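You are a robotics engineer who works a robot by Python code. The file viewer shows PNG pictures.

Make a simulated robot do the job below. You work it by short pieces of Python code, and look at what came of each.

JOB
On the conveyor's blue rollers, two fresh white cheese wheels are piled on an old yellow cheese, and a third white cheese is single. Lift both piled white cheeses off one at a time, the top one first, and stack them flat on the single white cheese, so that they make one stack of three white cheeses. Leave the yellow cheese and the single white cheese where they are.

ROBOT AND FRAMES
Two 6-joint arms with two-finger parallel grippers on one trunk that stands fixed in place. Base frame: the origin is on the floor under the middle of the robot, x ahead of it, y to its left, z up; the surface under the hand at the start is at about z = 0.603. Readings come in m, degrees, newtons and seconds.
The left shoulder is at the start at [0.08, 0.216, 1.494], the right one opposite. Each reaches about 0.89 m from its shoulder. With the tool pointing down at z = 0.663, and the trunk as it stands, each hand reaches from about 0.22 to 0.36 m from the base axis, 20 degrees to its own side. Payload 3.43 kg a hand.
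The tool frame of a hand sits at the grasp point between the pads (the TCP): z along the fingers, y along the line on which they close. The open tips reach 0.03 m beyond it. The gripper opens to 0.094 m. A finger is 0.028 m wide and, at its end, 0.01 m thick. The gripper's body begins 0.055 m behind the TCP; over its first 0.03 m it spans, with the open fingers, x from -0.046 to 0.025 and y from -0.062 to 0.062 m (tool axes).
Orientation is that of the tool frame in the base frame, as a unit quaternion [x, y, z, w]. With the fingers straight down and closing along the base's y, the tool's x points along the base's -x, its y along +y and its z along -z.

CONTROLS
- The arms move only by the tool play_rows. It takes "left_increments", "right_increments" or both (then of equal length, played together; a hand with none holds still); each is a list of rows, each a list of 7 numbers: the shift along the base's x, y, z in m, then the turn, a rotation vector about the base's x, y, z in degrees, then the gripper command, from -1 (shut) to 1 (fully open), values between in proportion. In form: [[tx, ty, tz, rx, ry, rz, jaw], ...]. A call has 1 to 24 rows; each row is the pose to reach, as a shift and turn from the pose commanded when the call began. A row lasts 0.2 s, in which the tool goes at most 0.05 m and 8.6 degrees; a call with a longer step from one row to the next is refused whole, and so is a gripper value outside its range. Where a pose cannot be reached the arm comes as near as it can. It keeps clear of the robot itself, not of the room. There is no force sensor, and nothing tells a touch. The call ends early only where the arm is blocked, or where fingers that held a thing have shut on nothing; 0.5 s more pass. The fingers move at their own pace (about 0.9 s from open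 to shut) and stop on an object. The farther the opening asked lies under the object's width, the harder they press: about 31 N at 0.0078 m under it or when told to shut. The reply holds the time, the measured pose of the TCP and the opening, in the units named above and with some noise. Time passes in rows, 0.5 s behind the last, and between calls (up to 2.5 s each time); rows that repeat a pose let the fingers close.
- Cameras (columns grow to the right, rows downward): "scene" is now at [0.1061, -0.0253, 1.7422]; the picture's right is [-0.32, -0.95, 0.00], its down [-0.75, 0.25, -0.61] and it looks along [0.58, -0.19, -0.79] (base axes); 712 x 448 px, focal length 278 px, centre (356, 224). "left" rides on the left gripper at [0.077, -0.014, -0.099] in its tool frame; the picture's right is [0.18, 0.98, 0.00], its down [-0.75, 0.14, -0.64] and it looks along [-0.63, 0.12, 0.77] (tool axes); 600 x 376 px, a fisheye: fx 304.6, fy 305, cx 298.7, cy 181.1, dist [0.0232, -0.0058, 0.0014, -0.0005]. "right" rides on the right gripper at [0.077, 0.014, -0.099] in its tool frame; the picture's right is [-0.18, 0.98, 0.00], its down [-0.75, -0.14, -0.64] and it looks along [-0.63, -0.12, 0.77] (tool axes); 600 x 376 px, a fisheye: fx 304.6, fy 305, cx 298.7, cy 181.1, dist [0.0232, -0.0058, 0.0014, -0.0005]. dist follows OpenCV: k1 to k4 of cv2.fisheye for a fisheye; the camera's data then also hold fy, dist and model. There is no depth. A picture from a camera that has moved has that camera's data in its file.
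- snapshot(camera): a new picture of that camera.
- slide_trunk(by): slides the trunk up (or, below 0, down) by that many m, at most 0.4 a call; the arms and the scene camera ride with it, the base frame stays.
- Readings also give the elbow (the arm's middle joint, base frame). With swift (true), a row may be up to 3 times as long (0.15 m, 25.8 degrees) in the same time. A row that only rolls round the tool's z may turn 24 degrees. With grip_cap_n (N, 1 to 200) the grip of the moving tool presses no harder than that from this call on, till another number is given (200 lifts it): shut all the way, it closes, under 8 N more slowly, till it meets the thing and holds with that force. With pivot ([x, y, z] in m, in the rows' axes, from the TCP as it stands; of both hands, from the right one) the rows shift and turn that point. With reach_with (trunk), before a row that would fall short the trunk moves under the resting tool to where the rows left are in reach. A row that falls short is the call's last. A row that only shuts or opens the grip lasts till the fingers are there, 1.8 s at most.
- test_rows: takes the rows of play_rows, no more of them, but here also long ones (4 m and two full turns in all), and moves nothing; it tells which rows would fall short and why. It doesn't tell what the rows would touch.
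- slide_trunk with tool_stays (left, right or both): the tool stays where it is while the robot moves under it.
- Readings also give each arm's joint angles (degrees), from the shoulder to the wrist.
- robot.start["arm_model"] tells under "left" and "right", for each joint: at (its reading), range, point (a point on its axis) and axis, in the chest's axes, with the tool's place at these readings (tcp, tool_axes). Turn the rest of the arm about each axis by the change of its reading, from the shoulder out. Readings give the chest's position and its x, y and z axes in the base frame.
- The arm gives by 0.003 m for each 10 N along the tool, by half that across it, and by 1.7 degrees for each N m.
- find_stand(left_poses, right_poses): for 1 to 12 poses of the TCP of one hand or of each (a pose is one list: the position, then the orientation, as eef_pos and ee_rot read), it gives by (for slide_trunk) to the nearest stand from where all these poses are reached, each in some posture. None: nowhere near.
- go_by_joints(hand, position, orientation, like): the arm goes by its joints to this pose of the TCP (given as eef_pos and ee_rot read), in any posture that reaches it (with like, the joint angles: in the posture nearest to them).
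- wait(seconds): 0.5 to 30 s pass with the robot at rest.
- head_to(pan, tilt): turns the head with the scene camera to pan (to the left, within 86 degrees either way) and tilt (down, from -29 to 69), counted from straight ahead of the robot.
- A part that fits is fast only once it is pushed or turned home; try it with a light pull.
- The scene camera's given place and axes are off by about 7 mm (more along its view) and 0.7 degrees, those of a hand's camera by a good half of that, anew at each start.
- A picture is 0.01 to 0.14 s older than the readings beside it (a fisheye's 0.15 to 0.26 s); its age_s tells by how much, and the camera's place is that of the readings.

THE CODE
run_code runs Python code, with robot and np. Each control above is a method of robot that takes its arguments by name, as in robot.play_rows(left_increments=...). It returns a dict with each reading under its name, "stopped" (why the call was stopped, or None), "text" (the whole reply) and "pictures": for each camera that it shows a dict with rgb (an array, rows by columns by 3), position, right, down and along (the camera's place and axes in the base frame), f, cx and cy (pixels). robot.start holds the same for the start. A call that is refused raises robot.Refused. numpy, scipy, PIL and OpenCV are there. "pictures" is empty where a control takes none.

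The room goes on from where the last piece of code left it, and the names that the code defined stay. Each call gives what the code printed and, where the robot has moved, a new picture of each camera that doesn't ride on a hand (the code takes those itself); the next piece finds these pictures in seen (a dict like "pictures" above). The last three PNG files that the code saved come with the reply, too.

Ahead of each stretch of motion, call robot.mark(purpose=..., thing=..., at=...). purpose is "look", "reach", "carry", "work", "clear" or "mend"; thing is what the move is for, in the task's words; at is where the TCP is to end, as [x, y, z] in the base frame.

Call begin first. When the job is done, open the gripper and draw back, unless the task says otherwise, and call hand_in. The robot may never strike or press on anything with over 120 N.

Request:
begin()

```text
The code runs in /workdir/runs/start0.
time_s: 0.0
left_eef_pos: [0.6821, 0.216, 1.1698]
left_ee_rot: [-0.001, 1.0, 0.0, 0.0]
left_opening: 0.094
left_joint angles: [0.0, 48.6, 0.0, 65.1, 0.0, -113.7, 0.1]
left_elbow: [0.3751, 0.2165, 1.2804]
right_eef_pos: [0.6828, -0.2155, 1.1629]
right_ee_rot: [0.0, 1.0, 0.0, 0.0]
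right_opening: 0.094
right_joint angles: [0.0, 48.2, 0.0, 64.5, 0.0, -112.6, 0.0]
right_elbow: [0.3788, -0.2175, 1.2779]
trunk travel left (down, up): [-0.825, 0.015]
chest position: [0.0002, 0.0003, 1.4932]
chest axes: [[1.0, 0.0, -0.0003], [0.0, 1.0, 0.0], [0.0003, 0.0, 1.0]]
head pan, tilt: [-18.5, 52.5]
at 0 s; pictures: scene
```

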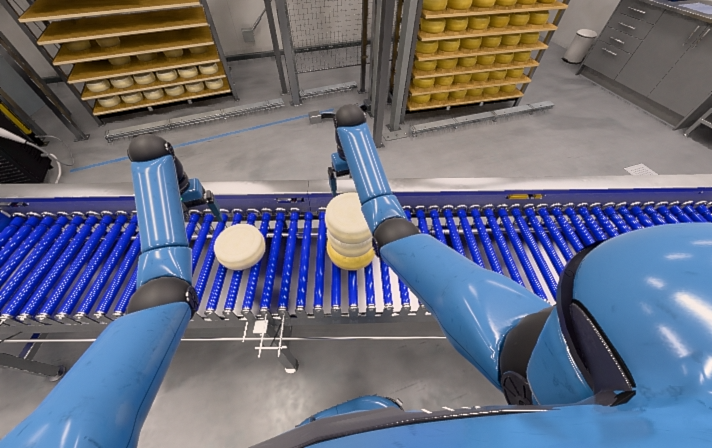

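```python
from PIL import Image
import cv2
print({k:v for k,v in robot.start.items() if k not in('pictures',)})
P={}
for c in ['scene','left','right']:
    r=robot.snapshot(camera=c)
    p=r['pictures'][c]; P[c]=p
    print(c,{k:v for k,v in p.items() if k!='rgb'})
im=Image.fromarray(P['scene']['rgb']).crop((180,160,440,320)).resize((1300,800),Image.LANCZOS); im.save('s.png')
for c in ['left','right']:
    Image.fromarray(P[c]['rgb']).resize((1200,752),Image.LANCZOS).save(c+'.png')
```

```text
{'stopped': None, 'text': 'time_s: 0.0\nleft_eef_pos: [0.6821, 0.216, 1.1698]\nleft_ee_rot: [-0.001, 1.0, 0.0, 0.0]\nleft_opening: 0.094\nleft_joint angles: [0.0, 48.6, 0.0, 65.1, 0.0, -113.7, 0.1]\nleft_elbow: [0.3751, 0.2165, 1.2804]\nright_eef_pos: [0.6828, -0.2155, 1.1629]\nright_ee_rot: [0.0, 1.0, 0.0, 0.0]\nright_opening: 0.094\nright_joint angles: [0.0, 48.2, 0.0, 64.5, 0.0, -112.6, 0.0]\nright_elbow: [0.3788, -0.2175, 1.2779]\ntrunk travel left (down, up): [-0.825, 0.015]\nchest position: [0.0002, 0.0003, 1.4932]\nchest axes: [[1.0, 0.0, -0.0003], [0.0, 1.0, 0.0], [0.0003, 0.0, 1.0]]\nhead pan, tilt: [-18.5, 52.5]', 'time_s': 0.0, 'left_eef_pos': [0.6821, 0.216, 1.1698], 'left_ee_rot': [-0.001, 1.0, 0.0, 0.0], 'left_opening': 0.094, 'left_joint angles': [0.0, 48.6, 0.0, 65.1, 0.0, -113.7, 0.1], 'left_elbow': [0.3751, 0.2165, 1.2804], 'right_eef_pos': [0.6828, -0.2155, 1.1629], 'right_ee_rot': [0.0, 1.0, 0.0, 0.0], 'right_opening': 0.094, 'right_joint angles': [0.0, 48.2, 0.0, 64.5, 0.0, -112.6, 0.0], 'right_elbow': [0.3788, -0.2175, 1.2779], 'trunk travel left (down, up)': [-0.825, 0.015], 'chest position': [0.0002, 0.0003, 1.4932], 'chest axes': [[1.0, 0.0, -0.0003], [0.0, 1.0, 0.0], [0.0003, 0.0, 1.0]], 'head pan, tilt': [-18.5, 52.5], 'arm_model': {'left': {'at': [0.0,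 48.62, 0.0, 65.09, 0.03, -113.7, 0.09], 'range': [[-107.0, 107.0], [-66.0, 124.0], [0.0, 0.0], [2.0, 147.0], [-164.0, 164.0], [-115.0, 115.0], [-172.0, 172.0]], 'point': [[0.0794, 0.2156, 0.1021], [0.0795, 0.2156, 0.0002], [0.1611, 0.2156, -0.0716], [0.376, 0.2156, -0.2115], [0.4839, 0.2156, -0.2045], [0.6816, 0.2156, -0.1176], [0.6816, 0.2156, -0.1876]], 'axis': [[-0.0003, 0.0, 1.0], [0.0, -1.0, 0.0], [0.0, 0.0, 0.0], [0.0, -1.0, 0.0], [-0.9155, 0.0, -0.4024], [-0.0002, -1.0, 0.0005], [-0.0004, 0.0005, 1.0]], 'slides': [False, False, False, False, False, False, False], 'tcp': [0.6816, 0.2155, -0.3226], 'tool_axes': [[-1.0, -0.0013, -0.0004], [-0.0013, 1.0, -0.0005], [0.0004, -0.0005, -1.0]]}, 'right': {'at': [0.0, 48.16, 0.0, 64.47, -0.01, -112.62, -0.02], 'range': [[-107.0, 107.0], [-66.0, 124.0], [0.0, 0.0], [2.0, 147.0], [-164.0, 164.0], [-115.0, 115.0], [-172.0, 172.0]], 'point': [[0.0794, -0.2156, 0.1021], [0.0795, -0.2156, 0.0002], [0.1605, -0.2156, -0.0723], [0.3743, -0.2156, -0.2139], [0.4823, -0.2156, -0.2089], [0.6816, -0.2156, -0.1257], [0.6816, -0.2156, -0.1957]], 'axis': [[0.0003, 0.0, -1.0], [0.0, -1.0, 0.0], [0.0, 0.0, 0.0], [0.0, -1.0, 0.0], [0.9229, 0.0, 0.3851], [-0.0001, -1.0, 0.0002], [0.0005, -0.0002, -1.0]], 'slides': [False, False, False, False, False, False, False], 'tcp': [0.6817, -0.2157, -0.3307], 'tool_axes': [[-1.0, -0.0002, -0.0005], [-0.0002, 1.0, -0.0002], [0.0005, -0.0002, -1.0]]}}}
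scene {'position': array([ 0.1061, -0.0253,  1.7422]), 'right': array([-3.173e-01, -9.483e-01,  1.000e-04]), 'down': array([-0.7525,  0.2517, -0.6087]), 'along': array([ 0.5772, -0.1932, -0.7934]), 'f': 277.9, 'cx': 356.0, 'cy': 224.0, 'age_s': 0.112}
left {'position': array([0.6042, 0.201 , 1.2693]), 'right': array([-1.854e-01,  9.827e-01, -3.000e-04]), 'down': array([0.7529, 0.1423, 0.6426]), 'along': array([ 0.6316,  0.1189, -0.7661]), 'f': 304.6, 'cx': 298.7, 'cy': 181.1, 'fy': 305.0, 'dist': array([ 0.0232, -0.0058,  0.0014, -0.0005]), 'model': 'fisheye', 'age_s': 0.203}
right {'position': array([ 0.6055, -0.2008,  1.2606]), 'right': array([1.834e-01, 9.831e-01, 4.000e-04]), 'down': array([ 0.754 , -0.1408,  0.6416]), 'along': array([ 0.6308, -0.1174, -0.767 ]), 'f': 304.6, 'cx': 298.7, 'cy': 181.1, 'fy': 305.0, 'dist': array([ 0.0232, -0.0058,  0.0014, -0.0005]), 'model': 'fisheye', 'age_s': 0.231}
at 0 s; pictures: s.png, left.png, right.png
```

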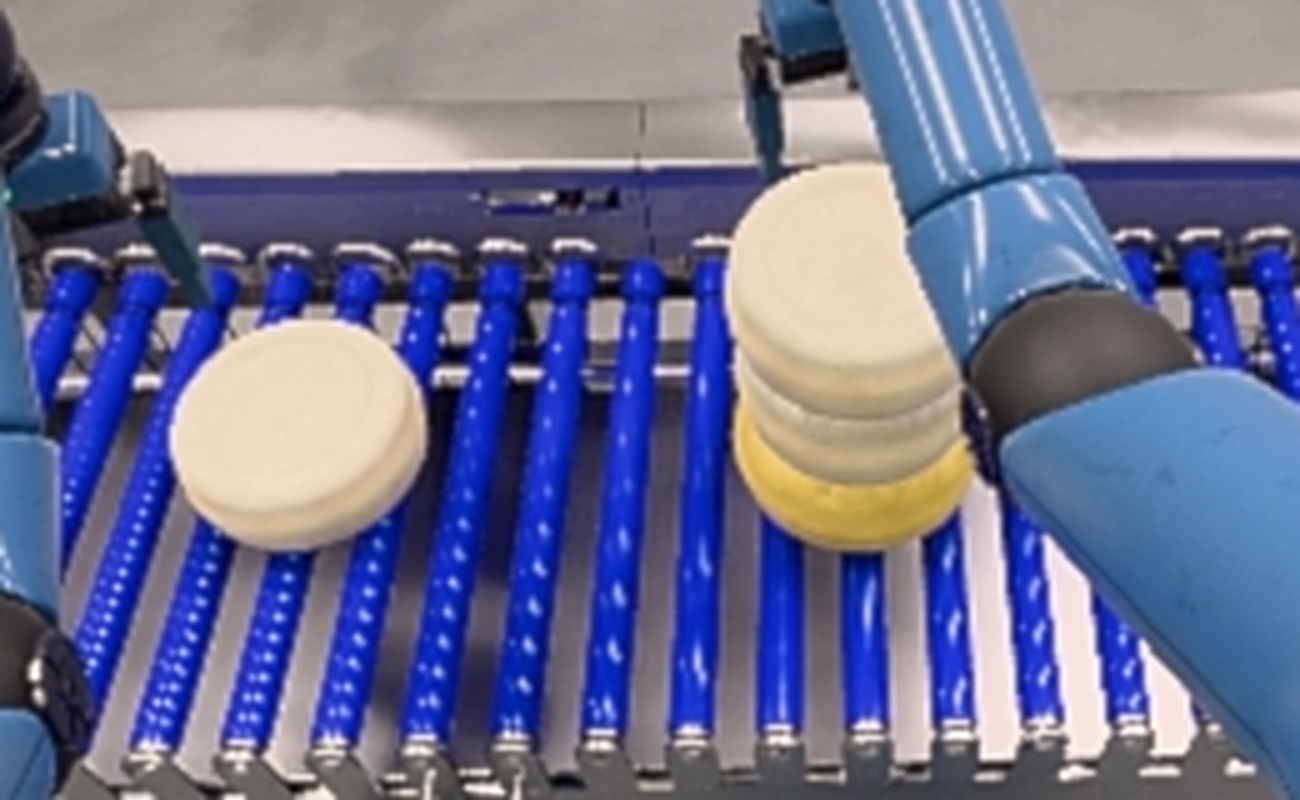

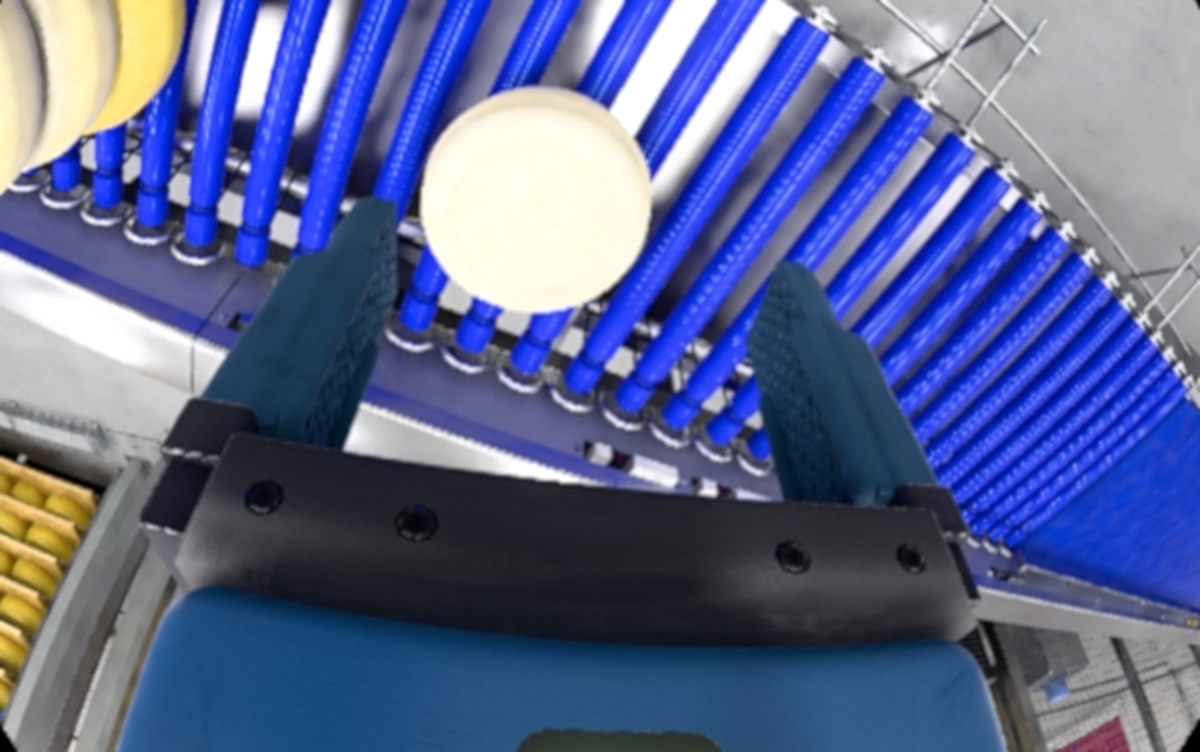

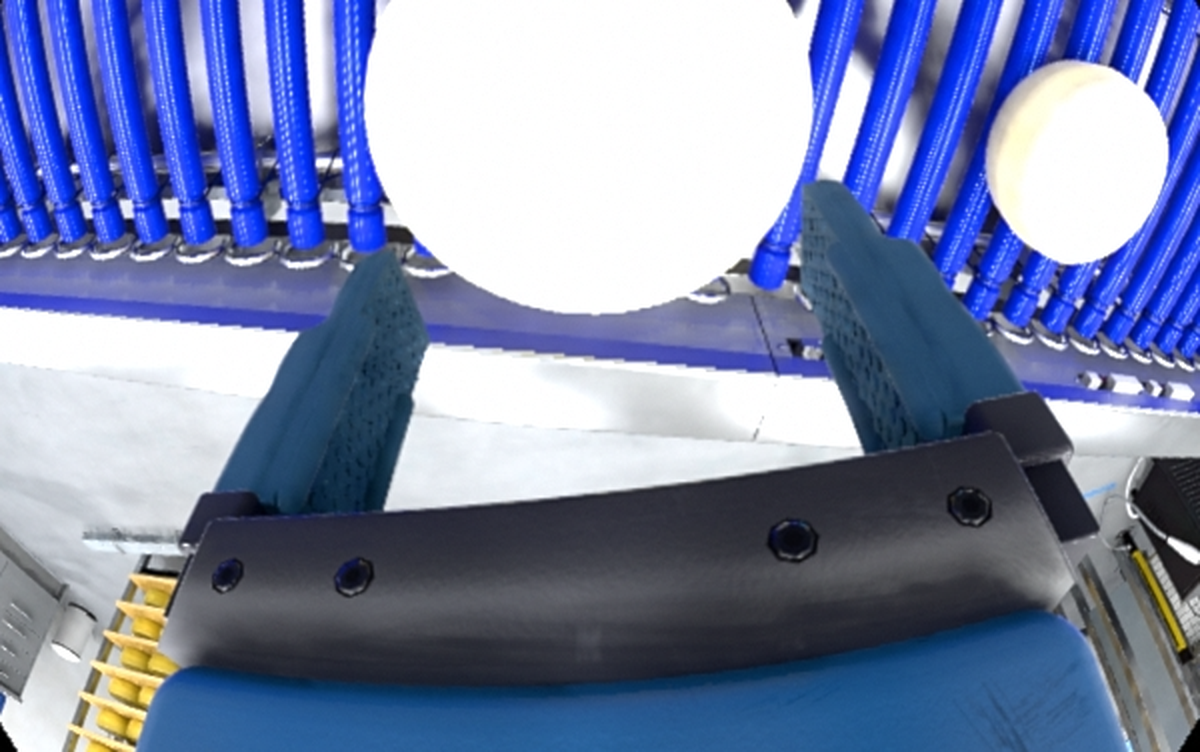

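```python
def proj(p,X):
    X=np.atleast_2d(X)-p['position']
    c=np.stack([X@p['right'],X@p['down'],X@p['along']],1)
    if p.get('model')=='fisheye':
        r=np.hypot(c[:,0],c[:,1]); th=np.arctan2(r,c[:,2]); k=p['dist']
        td=th*(1+k[0]*th**2+k[1]*th**4+k[2]*th**6+k[3]*th**8)
        s=td/np.maximum(r,1e-9)
        return np.stack([p['cx']+p['f']*c[:,0]*s,p['cy']+p['fy']*c[:,1]*s],1)
    return np.stack([p['cx']+p['f']*c[:,0]/c[:,2],p['cy']+p['f']*c[:,1]/c[:,2]],1)
def ray(p,u,v):
    if p.get('model')=='fisheye':
        x=(u-p['cx'])/p['f'];y=(v-p['cy'])/p['fy'];td=np.hypot(x,y);th=td;k=p['dist']
        for i in range(20): th=td/(1+k[0]*th**2+k[1]*th**4+k[2]*th**6+k[3]*th**8)
        c=np.array([np.sin(th)*x/td,np.sin(th)*y/td,np.cos(th)])
    else: c=np.array([(u-p['cx'])/p['f'],(v-p['cy'])/p['f'],1])
    d=c[0]*p['right']+c[1]*p['down']+c[2]*p['along']
    return d/np.linalg.norm(d)
def tri(obs):
    A=np.zeros((3,3));b=np.zeros(3)
    for p,u,v in obs:
        d=ray(p,u,v);M=np.eye(3)-np.outer(d,d);A+=M;b+=M@p['position']
    X=np.linalg.solve(A,b)
    return X,[np.round(proj(p,X)[0]-[u,v],1) for p,u,v in obs]
def atz(p,u,v,z):
    d=ray(p,u,v);return p['position']+d*(z-p['position'][2])/d[2]
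def avg(c,n=6):
    ps=[robot.snapshot(camera=c)['pictures'][c] for i in range(n)]
    p=dict(ps[-1]);p['rgb']=np.mean([q['rgb'].astype(float) for q in ps],0).round().astype(np.uint8)
    for k in ['position','right','down','along']: p[k]=np.mean([q[k] for q in ps],0)
    return p
P0={c:avg(c) for c in ['scene','left','right']}
S,L,R=P0['scene'],P0['left'],P0['right']
print(tri([(S,180+293/5,160+415/5),(L,537/2,207/2),(R,1097/2,163/2)]))
# roller end without bearing
print(tri([(S,180+643/5,160+265/5),(L,252/2,262/2),(R,767/2,284/2)]))
def crop(p,box,s,name):
    Image.fromarray(p['rgb']).crop(box).resize(((box[2]-box[0])*s,(box[3]-box[1])*s),Image.BICUBIC).save(name)
crop(S,(200,180,400,290),7,'s.png')
crop(L,(0,0,340,180),4,'left.png')
crop(R,(380,0,600,180),5,'right.png')
```

```text
(array([0.80217881, 0.20082383, 0.8580228 ]), [array([ 3.2, -0.3]), array([ 5.3, -0.5]), array([2.5, 1.9])])
(array([ 0.93846528, -0.0890234 ,  0.77771364]), [array([ 2.4, -1.2]), array([ 2.4, -1.8]), array([4. , 0.3])])
at 0 s; pictures: s.png, left.png, right.png
```

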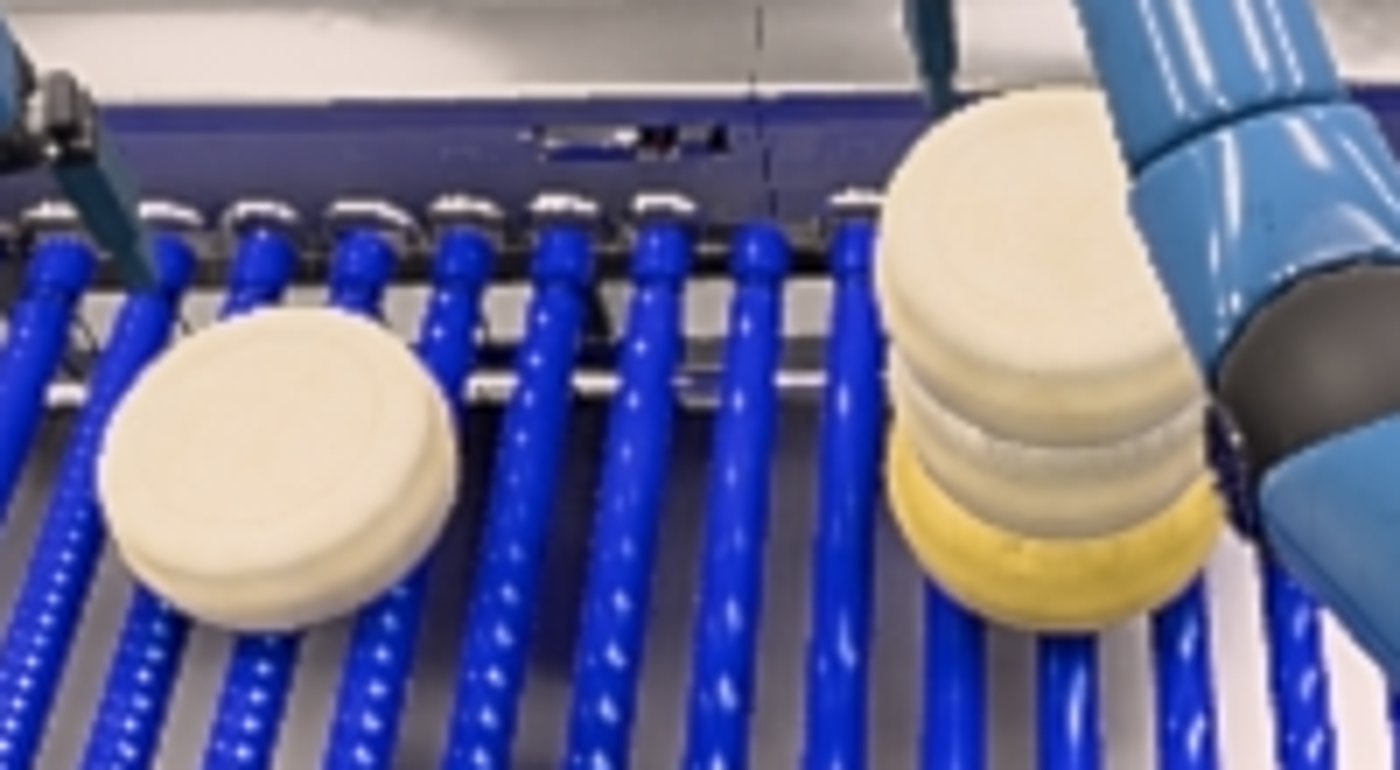

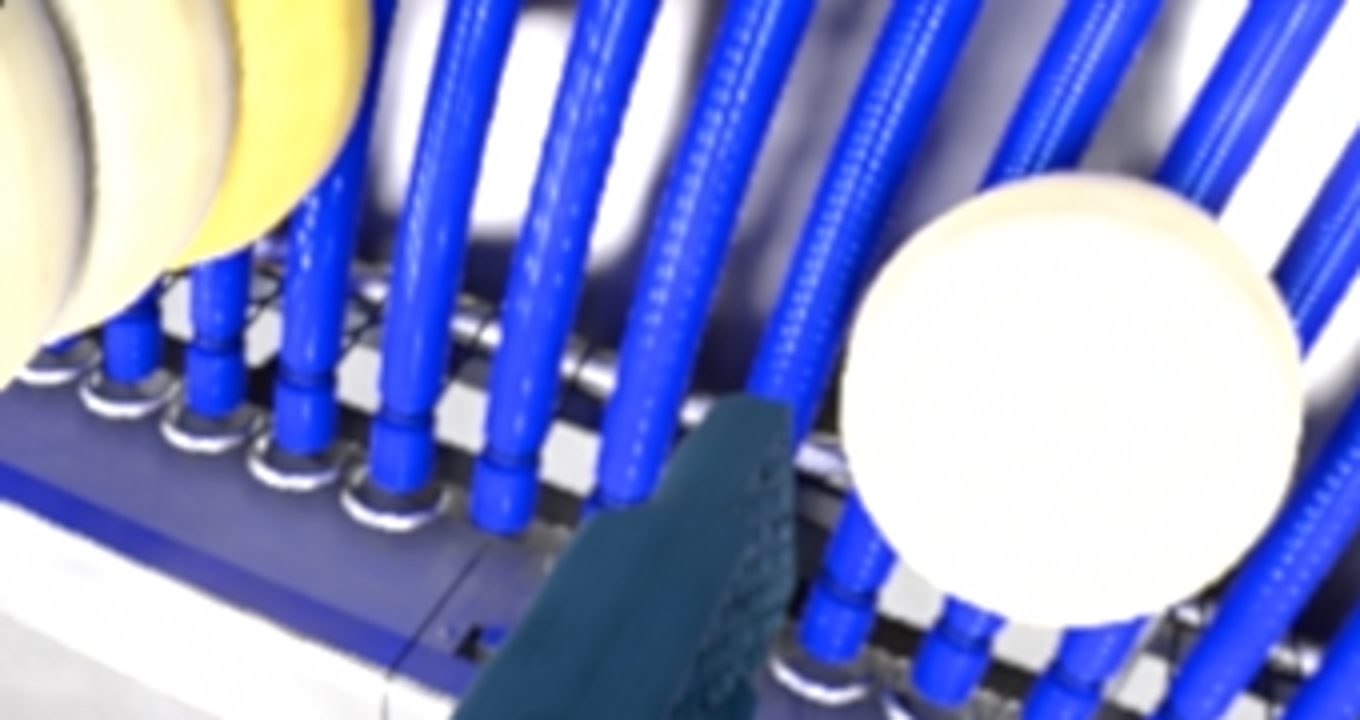

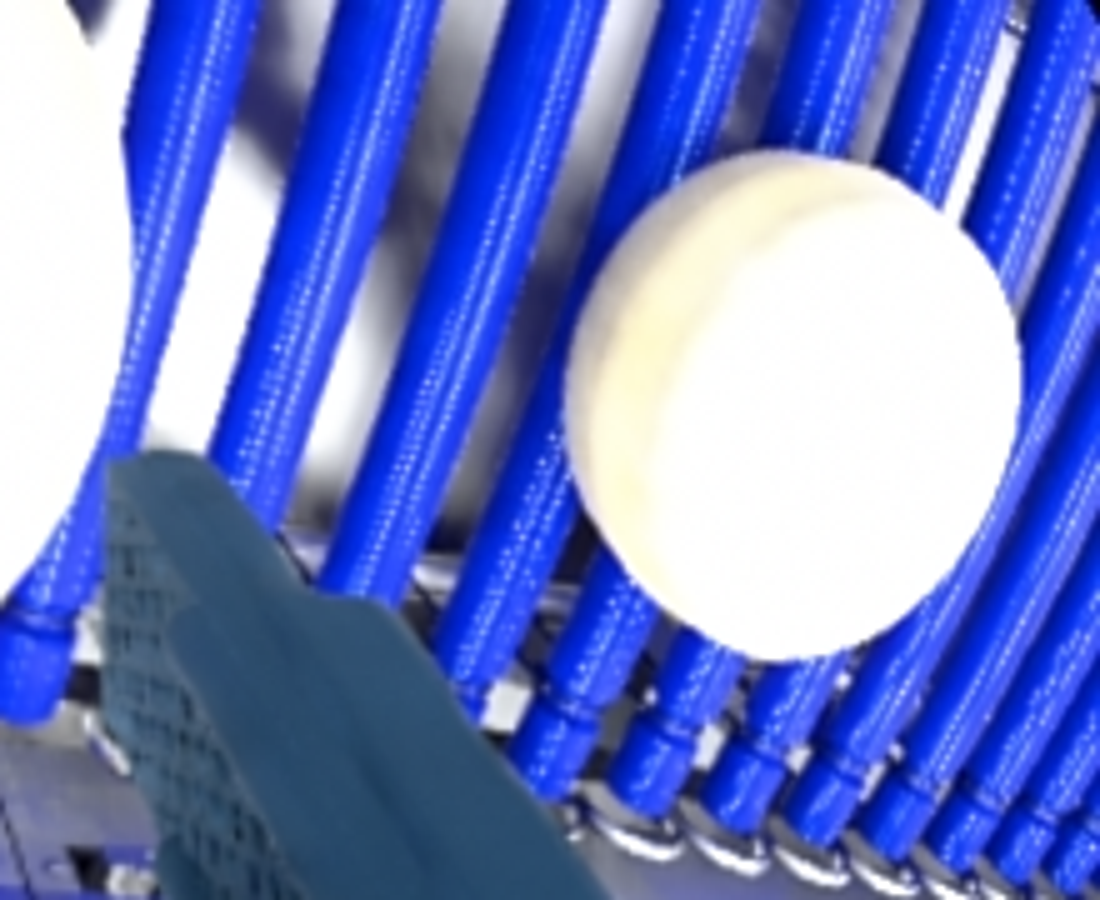

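```python
from scipy.spatial.transform import Rotation as Ro
st=robot.start
def toolcam(p,pos,q):
    Rm=Ro.from_quat(q).as_matrix(); t=dict(p)
    t['position']=Rm.T@(p['position']-np.array(pos))
    for k in ['right','down','along']: t[k]=Rm.T@p[k]
    return t
TL=toolcam(L,st['left_eef_pos'],st['left_ee_rot']);TR=toolcam(R,st['right_eef_pos'],st['right_ee_rot'])
for t in (TL,TR): print({k:np.round(t[k],4) for k in ['position','right','down','along']})
# rectify the pad planes
ims=[]
for t in (TL,TR):
  for y in (-0.047,0.047):
    xs=np.linspace(-0.035,0.035,351);zs=np.linspace(0.045,-0.06,526)
    X,Z=np.meshgrid(xs,zs);uv=proj(t,np.stack([X.ravel(),np.full(X.size,y),Z.ravel()],1)).astype(np.float32)
    im=cv2.remap(t['rgb'],uv[:,0].reshape(X.shape),uv[:,1].reshape(X.shape),cv2.INTER_CUBIC)
    im=(255*(im/255.)**0.6).astype(np.uint8)
    for z in (0.03,0,-0.03): cv2.line(im,(0,int((0.045-z)*5000)),(350,int((0.045-z)*5000)),(255,0,0),1)
    for x in (-0.014,0,0.014): cv2.line(im,(int((x+.035)*5000),0),(int((x+.035)*5000),525),(255,0,0),1)
    ims.append(im)
Image.fromarray(np.hstack(ims)).save('pads.png')
crop(S,(120,170,480,380),4,'s.png')
crop(L,(330,0,600,280),4,'left.png')
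for uv in [(100,320),(210,315),(335,311),(405,309),(550,303)]: print(uv,atz(S,*uv,0.78).round(3))
for uv in [(100,196),(335,190),(600,188)]: print(uv,atz(S,*uv,0.85).round(3))
```

```text
{'position': array([ 0.0779, -0.0148, -0.0995]), 'right': array([1.834e-01, 9.831e-01, 3.000e-04]), 'down': array([-0.7532,  0.1408, -0.6426]), 'along': array([-0.6318,  0.1176,  0.7661])}
{'position': array([ 0.0773,  0.0147, -0.0977]), 'right': array([-1.834e-01,  9.831e-01, -4.000e-04]), 'down': array([-0.754 , -0.1408, -0.6416]), 'along': array([-0.6308, -0.1174,  0.767 ])}
(100, 320) [0.69 0.71 0.78]
(210, 315) [0.588 0.35  0.78 ]
(335, 311) [ 0.464 -0.067  0.78 ]
(405, 309) [ 0.392 -0.304  0.78 ]
(550, 303) [ 0.247 -0.806  0.78 ]
(100, 196) [1.258 0.773 0.85 ]
(335, 190) [ 0.966 -0.214  0.85 ]
(600, 188) [ 0.601 -1.347  0.85 ]
at 0 s; pictures: pads.png, s.png, left.png
```

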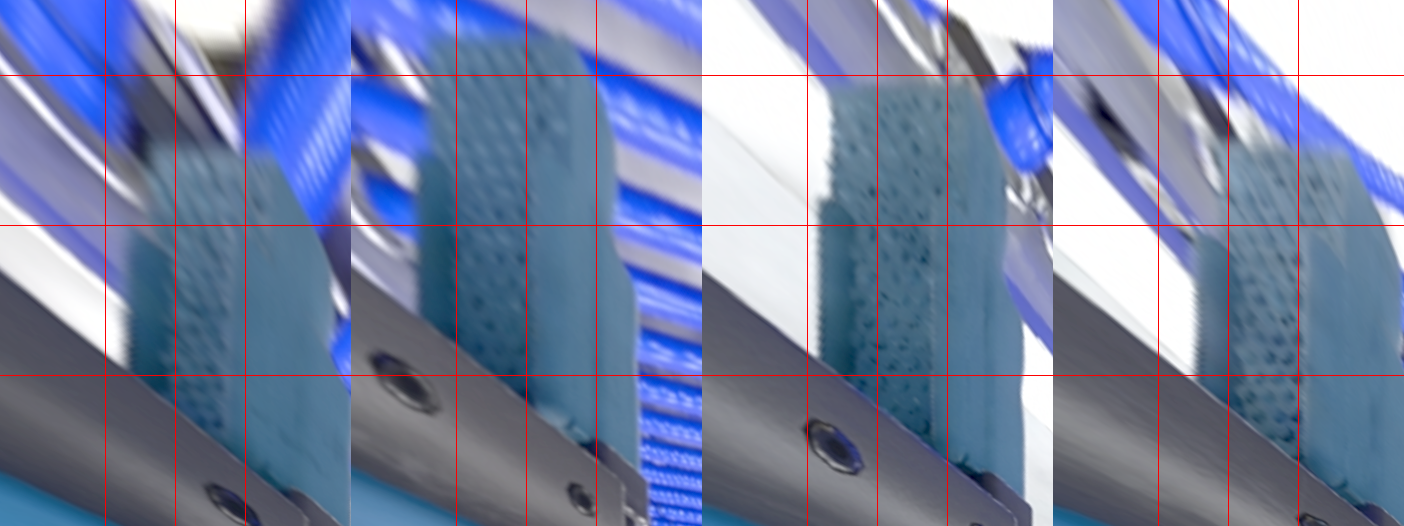

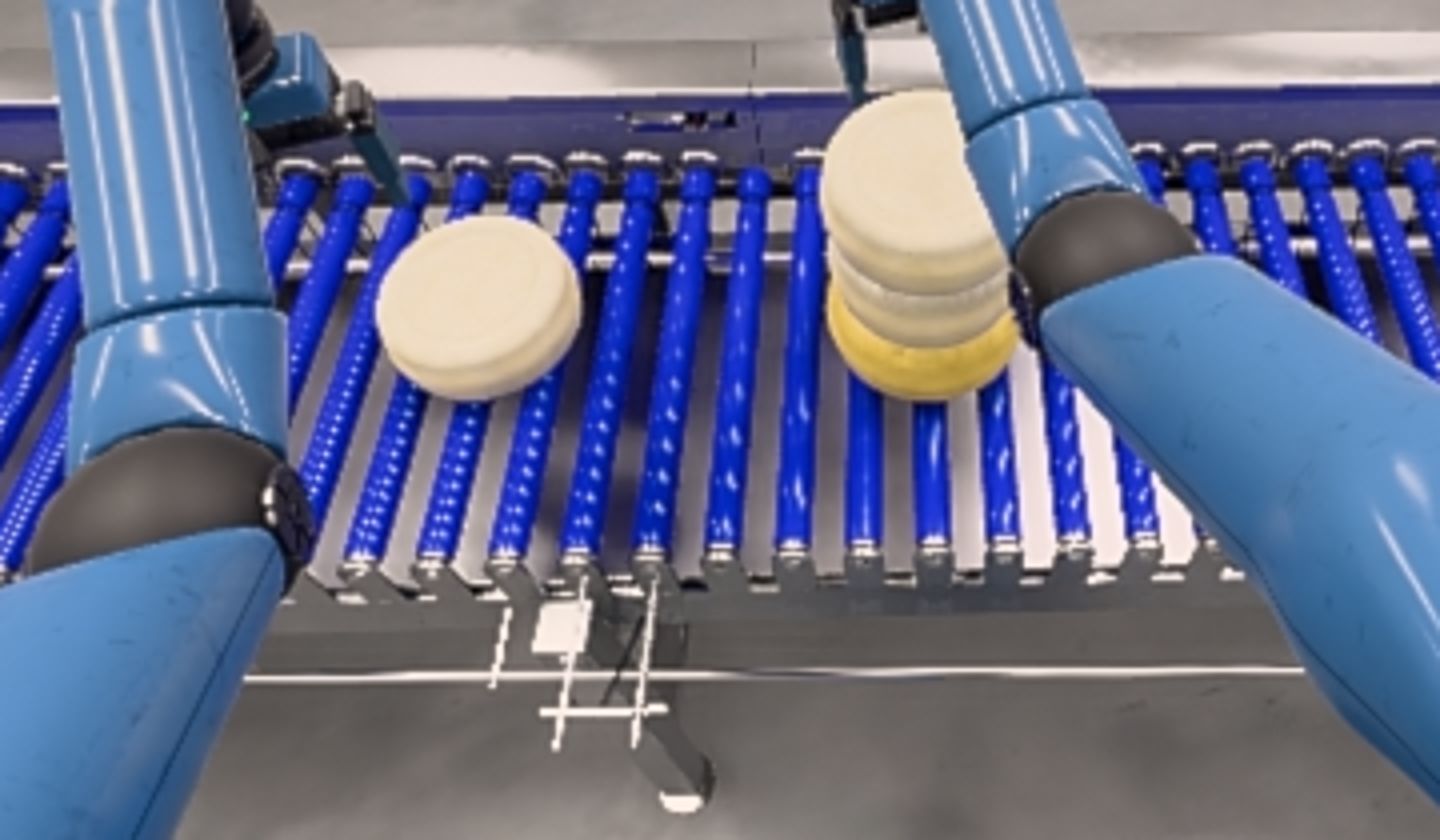

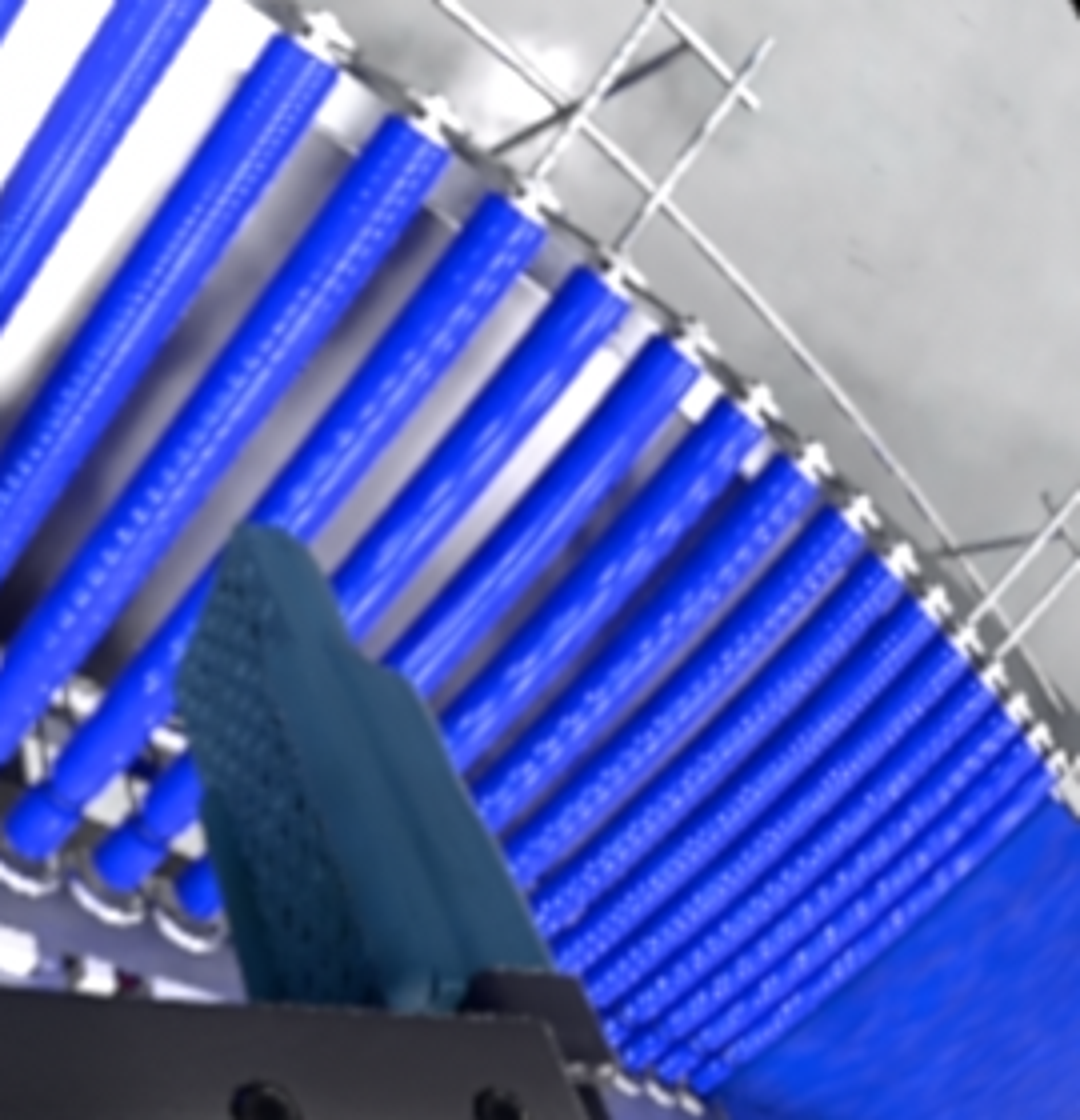

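```python
from scipy.optimize import least_squares
from scipy.ndimage import map_coordinates, gaussian_filter
def corr(p,e):
    t=dict(p);M=np.stack([p['right'],p['down'],p['along']],1)
    t['position']=p['position']+M@e[:3]
    M2=M@Ro.from_rotvec(e[3:]).as_matrix()
    t['right'],t['down'],t['along']=M2.T
    return t
def rays(p,uv):
    uv=np.atleast_2d(uv)
    if p.get('model')=='fisheye':
        x=(uv[:,0]-p['cx'])/p['f'];y=(uv[:,1]-p['cy'])/p['fy'];td=np.hypot(x,y)+1e-12;th=td;k=p['dist']
        for i in range(8): th=td/(1+k[0]*th**2+k[1]*th**4+k[2]*th**6+k[3]*th**8)
        c=np.stack([np.sin(th)*x/td,np.sin(th)*y/td,np.cos(th)],1)
    else: c=np.stack([(uv[:,0]-p['cx'])/p['f'],(uv[:,1]-p['cy'])/p['f'],np.ones(len(uv))],1)
    d=c@np.stack([p['right'],p['down'],p['along']]);return d/np.linalg.norm(d,axis=1)[:,None]
def sdf(X,c,Rr,H,rf):
    q=np.stack([np.hypot(X[...,0]-c[0],X[...,1]-c[1])-Rr+rf,np.abs(X[...,2]-c[2])-H/2+rf],-1)
    return np.linalg.norm(np.maximum(q,0),axis=-1)+np.minimum(q.max(-1),0)-rf
def silres(p,uv,w):
    c=np.array(w[:3]);d=rays(p,uv);t0=d@(c-p['position'])
    T=t0[:,None]+np.linspace(-.11,.11,111)[None]
    s=sdf(p['position']+d[:,None]*T[...,None],c,*w[3:])/np.maximum(T,0.02)
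    return s.min(1)*p['f']
def outline(p,w):
    c=np.array(w[:3]);Rr,H,rf=w[3:]
    a=np.linspace(0,2*np.pi,180);b=np.linspace(-np.pi/2,np.pi/2,40)
    r=Rr-rf+rf*np.cos(b);z=np.sign(b)*(H/2-rf)+rf*np.sin(b)
    X=np.stack([np.outer(np.cos(a),r),np.outer(np.sin(a),r),np.outer(np.ones_like(a),z)],-1).reshape(-1,3)+c
    uv=proj(p,X).astype(np.float32);return cv2.convexHull(uv)[:,0]
def pk(pts,x0,y0,s): return np.array(pts,float)/s+[x0,y0]
SIL=[ # cam name, picture, wheel, pixels
('scene',S,'s',pk([(98,470),(115,410),(170,350),(230,317),(305,305),(370,320),(420,365),(450,420),(458,470),(440,530),(390,585),(330,620),(260,632),(190,618),(135,575),(106,520)],200,180,7)),
('left',L,'s',pk([(840,400),(855,310),(905,240),(985,188),(1070,172),(1150,185),(1220,222),(1290,310),(1302,420),(1280,500),(1230,565),(1150,615),(1060,627),(960,600),(880,525),(852,475)],0,0,4)),
('right',R,'s',pk([(565,390),(580,310),(620,240),(680,182),(780,150),(850,160),(920,192),(985,255),(1018,335),(1020,410),(995,500),(950,575),(880,635),(790,661),(700,635),(630,575),(580,490)],380,0,5)),
('scene',S,'t',pk([(875,260),(885,200),(920,140),(980,102),(1040,88),(1090,88),(885,325),(920,385),(980,430),(1060,447),(1130,432),(1185,398)],200,180,7)),
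('right',R,'t',pk([(378,30),(366,80),(366,130),(381,190),(410,236),(460,277),(520,303),(595,314),(660,305),(720,277),(770,230),(800,170),(812,110),(808,60),(795,12)],0,0,2)),
('left',L,'t',pk([(45,35),(70,100),(84,170),(84,240),(65,305),(35,355),(8,385)],0,0,4)),
('scene',S,'m',pk([(893,400),(910,460),(950,505),(1000,530),(1060,540),(1120,530),(1170,502),(1200,460)],200,180,7)),
('left',L,'m',pk([(230,15),(238,70),(232,140),(210,210),(175,260),(140,297),(100,322),(65,338)],0,0,4)),
('scene',S,'y',pk([(888,470),(900,530),(935,580),(990,618),(1060,633),(1130,620),(1185,585),(1218,535)],200,180,7)),
('left',L,'y',pk([(370,15),(368,70),(352,130),(320,180),(280,220),(240,247),(200,262)],0,0,4)),
]
def padpx(t,y,X,Y): return proj(t,[X/5000-.035,y,.045-Y/5000])[0]
FING=[('left',TL,-1,[padpx(TL,-.047,*a) for a in [(152,146),(272,154),(130,255)]]),
('left',TL,1,[padpx(TL,.047,a[0]-351,a[1]) for a in [(432,40),(570,35),(420,158)]]),
('right',TR,-1,[padpx(TR,-.047,a[0]-702,a[1]) for a in [(833,90),(968,82),(820,205)]]),
('right',TR,1,[padpx(TR,.047,a[0]-1053,a[1]) for a in [(1222,143),(1345,152),(1197,240)]])]
PTS=[[('scene',S,pk([(762,250)],200,180,7)[0]),('left',L,pk([(503,495)],0,0,4)[0]),('right',R,np.array([770,266])/2)],
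[('scene',S,pk([(360,255)],200,180,7)[0]),('left',L,pk([(948,668)],0,0,4)[0]),('right',R,pk([(742,797)],380,0,5)[0])],
[('scene',S,pk([(463,253)],200,180,7)[0]),('left',L,pk([(836,625)],0,0,4)[0]),('right',R,pk([(652,772)],380,0,5)[0])],
[('scene',S,pk([(640,710)],120,170,4)[0]),('left',L,pk([(737,88)],330,0,4)[0])],
[('scene',S,pk([(564,712)],120,170,4)[0]),('left',L,pk([(657,3)],330,0,4)[0])]]
CI={'scene':0,'left':6,'right':12}
def wheels(x):
    z0,Rw,H,rf,Ry,Hy,rfy=x[18:25];xy=x[25:33].reshape(4,2)
    return {'s':[*xy[0],z0+H/2,Rw,H,rf],'y':[*xy[1],z0+Hy/2,Ry,Hy,rfy],'m':[*xy[2],z0+Hy+H/2,Rw,H,rf],'t':[*xy[3],z0+Hy+1.5*H,Rw,H,rf]}
def res(x,verbose=False):
    E={c:x[i:i+6] for c,i in CI.items()};W=wheels(x);r=[]
    r.append(E['scene']/np.array([.005,.005,.008,.009,.009,.009]))
    for c in('left','right'): r.append(E[c]/np.array([.003,.003,.005,.006,.006,.006]))
    for c,p,w,uv in SIL:
        a=silres(corr(p,E[c]),uv,W[w]);r.append(a/p.get('sig',0.7))
        if verbose: print(c,w,a.mean().round(2),a.std().round(2))
    F=x[33:42].reshape(3,3)
    r.append(((F-[[-.013,.047,.029],[.013,.047,.029],[-.014,.05,0]])/[[.0015,.0007,.002],[.0015,.0007,.002],[.01,.01,.02]]).ravel())
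    for c,t,sg,uv in FING:
        a=proj(corr(t,E[c]),F*[1,sg,1])-uv;r.append(a.ravel()/2)
        if verbose: print('f',c,a.round(1).ravel())
    for ob in PTS:
        cs=[(corr(p,E[c]),*uv) for c,p,uv in ob];X,_=tri(cs)
        a=np.concatenate([proj(p,X)[0]-[u,v] for p,u,v in cs]);r.append(a/0.7)
        if verbose: print(X.round(3),a.round(1))
    return np.concatenate(r)
x0=np.r_[np.zeros(18),.79,.0875,.065,.02,.095,.07,.025,.8,.2,.68,-.2,.68,-.2,.68,-.2,-.013,.047,.029,.013,.047,.029,-.014,.05,0]
sol=least_squares(res,x0,x_scale=0.01,loss='soft_l1');x=sol.x
np.set_printoptions(suppress=True,precision=4,linewidth=160)
res(x,True);print(x[:18].reshape(3,6));print(x[18:25]);print(x[33:].reshape(3,3))
for k,w in wheels(x).items(): print(k,np.array(w))
print('sd',np.sqrt(np.diag(np.linalg.inv(sol.jac.T@sol.jac)))[18:33])
def overlay(c,p,Ws,box,s,name):
    im=np.array(Image.fromarray(p['rgb']).crop(box).resize(((box[2]-box[0])*s,(box[3]-box[1])*s),Image.BICUBIC))
    pc=corr(p,x[CI[c]:CI[c]+6])
    for w in Ws: cv2.polylines(im,[((outline(pc,w)-box[:2])*s).round().astype(np.int32)],True,(255,0,0),1)
    Image.fromarray(im).save(name)
overlay('scene',S,wheels(x).values(),(200,180,400,290),7,'s.png')
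overlay('left',L,wheels(x).values(),(0,0,340,180),4,'left.png')
overlay('right',R,wheels(x).values(),(150,0,600,180),3,'right.png')
```

```text
scene s 7.08 8.28
left s -0.82 1.07
right s 0.25 0.81
scene t 2.95 3.05
right t 0.01 0.52
left t -0.24 0.64
scene m 6.15 3.44
left m 0.26 0.91
scene y -0.26 2.19
left y -0.73 1.82
f left [-0.8 -1.2  0.6 -1.8  0.4 -5.7]
f left [-0.   1.9  0.9  2.9 -0.   4.5]
f right [ 0.9 -0.4  0.2  2.   0.1  1. ]
f right [-0.5  0.1 -1.9 -1.1 -0.2 -0.7]
[ 0.934 -0.092  0.773] [ 1.3  0.7  0.4 -0.3  2.5  3.4]
[0.946 0.158 0.895] [ 4.1  7.4 -4.7 19.2  2.4  3.7]
[0.925 0.106 0.893] [ 1.2  6.1 -7.1 14.5  0.   1.9]
[0.478 0.325 0.956] [ -36.   -19.5  -62.8 -134.9]
[0.508 0.419 0.798] [-23.9  -5.2 -38.6 -52.3]
[[ 0.0018 -0.0564 -0.21   -0.064   0.0249  0.2132]
 [ 0.0037 -0.0013  0.0008 -0.0055  0.0014 -0.0094]
 [-0.0002  0.001   0.0074 -0.0055 -0.0036  0.0016]]
[ 0.8016  0.0922  0.0495 -0.2157  0.1551  0.1195  0.1041]
[[-0.0127  0.0471  0.029 ]
 [ 0.0132  0.0471  0.0292]
 [-0.0124  0.0453  0.0024]]
s [ 0.8198  0.1952  0.8264  0.0922  0.0495 -0.2157]
y [ 0.6335 -0.2131  0.8614  0.1551  0.1195  0.1041]
m [ 0.6713 -0.1888  0.9459  0.0922  0.0495 -0.2157]
t [ 0.6864 -0.2208  0.9954  0.0922  0.0495 -0.2157]
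Traceback (most recent call last):
  File "code4", line 81, in <module>
    print('sd',np.sqrt(np.diag(np.linalg.inv(sol.jac.T@sol.jac)))[18:33])
                               ~~~~~~~~~~~~~^^^^^^^^^^^^^^^^^^^
numpy.linalg.LinAlgError: Singular matrix
at 0 s; pictures: none, as the robot has not moved
```

```python
PTS=PTS[:1]
sol=least_squares(res,x0,x_scale=0.01,loss='soft_l1');x=sol.x
res(x,True);print(x[:18].reshape(3,6));print(x[18:25]);print(x[33:].reshape(3,3))
for k,w in wheels(x).items(): print(k,np.array(w))
print('sd',np.sqrt(np.diag(np.linalg.pinv(sol.jac.T@sol.jac)))[18:33])
def cc(c,p): return corr(p,x[CI[c]:CI[c]+6])
def overlay(c,p,Ws,box,s,name):
    im=np.array(Image.fromarray(p['rgb']).crop(box).resize(((box[2]-box[0])*s,(box[3]-box[1])*s),Image.BICUBIC))
    pc=cc(c,p)
    for w in Ws: cv2.polylines(im,[((outline(pc,w)-box[:2])*s).round().astype(np.int32)],True,(255,0,0),1)
    Image.fromarray(im).save(name)
overlay('scene',S,wheels(x).values(),(200,180,400,290),7,'s.png')
overlay('left',L,wheels(x).values(),(0,0,340,180),4,'left.png')
def ortho(c,p,z):
    ys=np.linspace(0.9,-0.6,1000);xs=np.linspace(1.15,0.35,533)
    Y,X=np.meshgrid(ys,xs);uv=proj(cc(c,p),np.stack([X.ravel(),Y.ravel(),np.full(X.size,z)],1)).astype(np.float32)-.5
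    return cv2.remap(p['rgb'],uv[:,0].reshape(X.shape),uv[:,1].reshape(X.shape),cv2.INTER_CUBIC)
Image.fromarray(np.vstack([ortho(c,P0[c],0.775) for c in P0])).save('o.png')
```

```text
scene s 0.07 0.21
left s -0.07 0.79
right s 0.18 0.31
scene t -0.02 0.29
right t 0.11 0.76
left t 0.03 0.7
scene m -0.21 0.5
left m -0.09 0.59
scene y -0.0 0.19
left y 0.0 0.25
f left [-0.4 -0.4  0.4 -1.   1.  -5.5]
f left [-0.2  0.2  0.1  1.  -0.3  1.9]
f right [ 0.3 -0.8 -0.2  1.1 -0.1  0.4]
f right [ 0.   1.  -0.9 -0.5  0.7  0.2]
[ 0.931 -0.097  0.764] [-0.3  0.4 -0.5 -0.6 -0.3  1.5]
[[ 0.0037 -0.0036 -0.001   0.0038  0.0142 -0.002 ]
 [ 0.0034 -0.0002  0.     -0.0012  0.0022  0.0046]
 [-0.0001  0.0013  0.0083 -0.0023 -0.0037 -0.0069]]
[0.7767 0.0911 0.0885 0.026  0.0981 0.0876 0.032 ]
[[-0.0128  0.0471  0.0289]
 [ 0.0132  0.0471  0.0291]
 [-0.0145  0.0463  0.0048]]
s [0.8172 0.1957 0.821  0.0911 0.0885 0.026 ]
y [ 0.6823 -0.2208  0.8205  0.0981  0.0876  0.032 ]
m [ 0.6835 -0.2211  0.9086  0.0911  0.0885  0.026 ]
t [ 0.6843 -0.2211  0.9971  0.0911  0.0885  0.026 ]
sd [0.0051 0.0009 0.0029 0.0028 0.0016 0.0037 0.0052 0.003  0.0019 0.0026 0.0024 0.0024 0.0022 0.0019 0.0009]
at 0 s; pictures: s.png, left.png, o.png
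```

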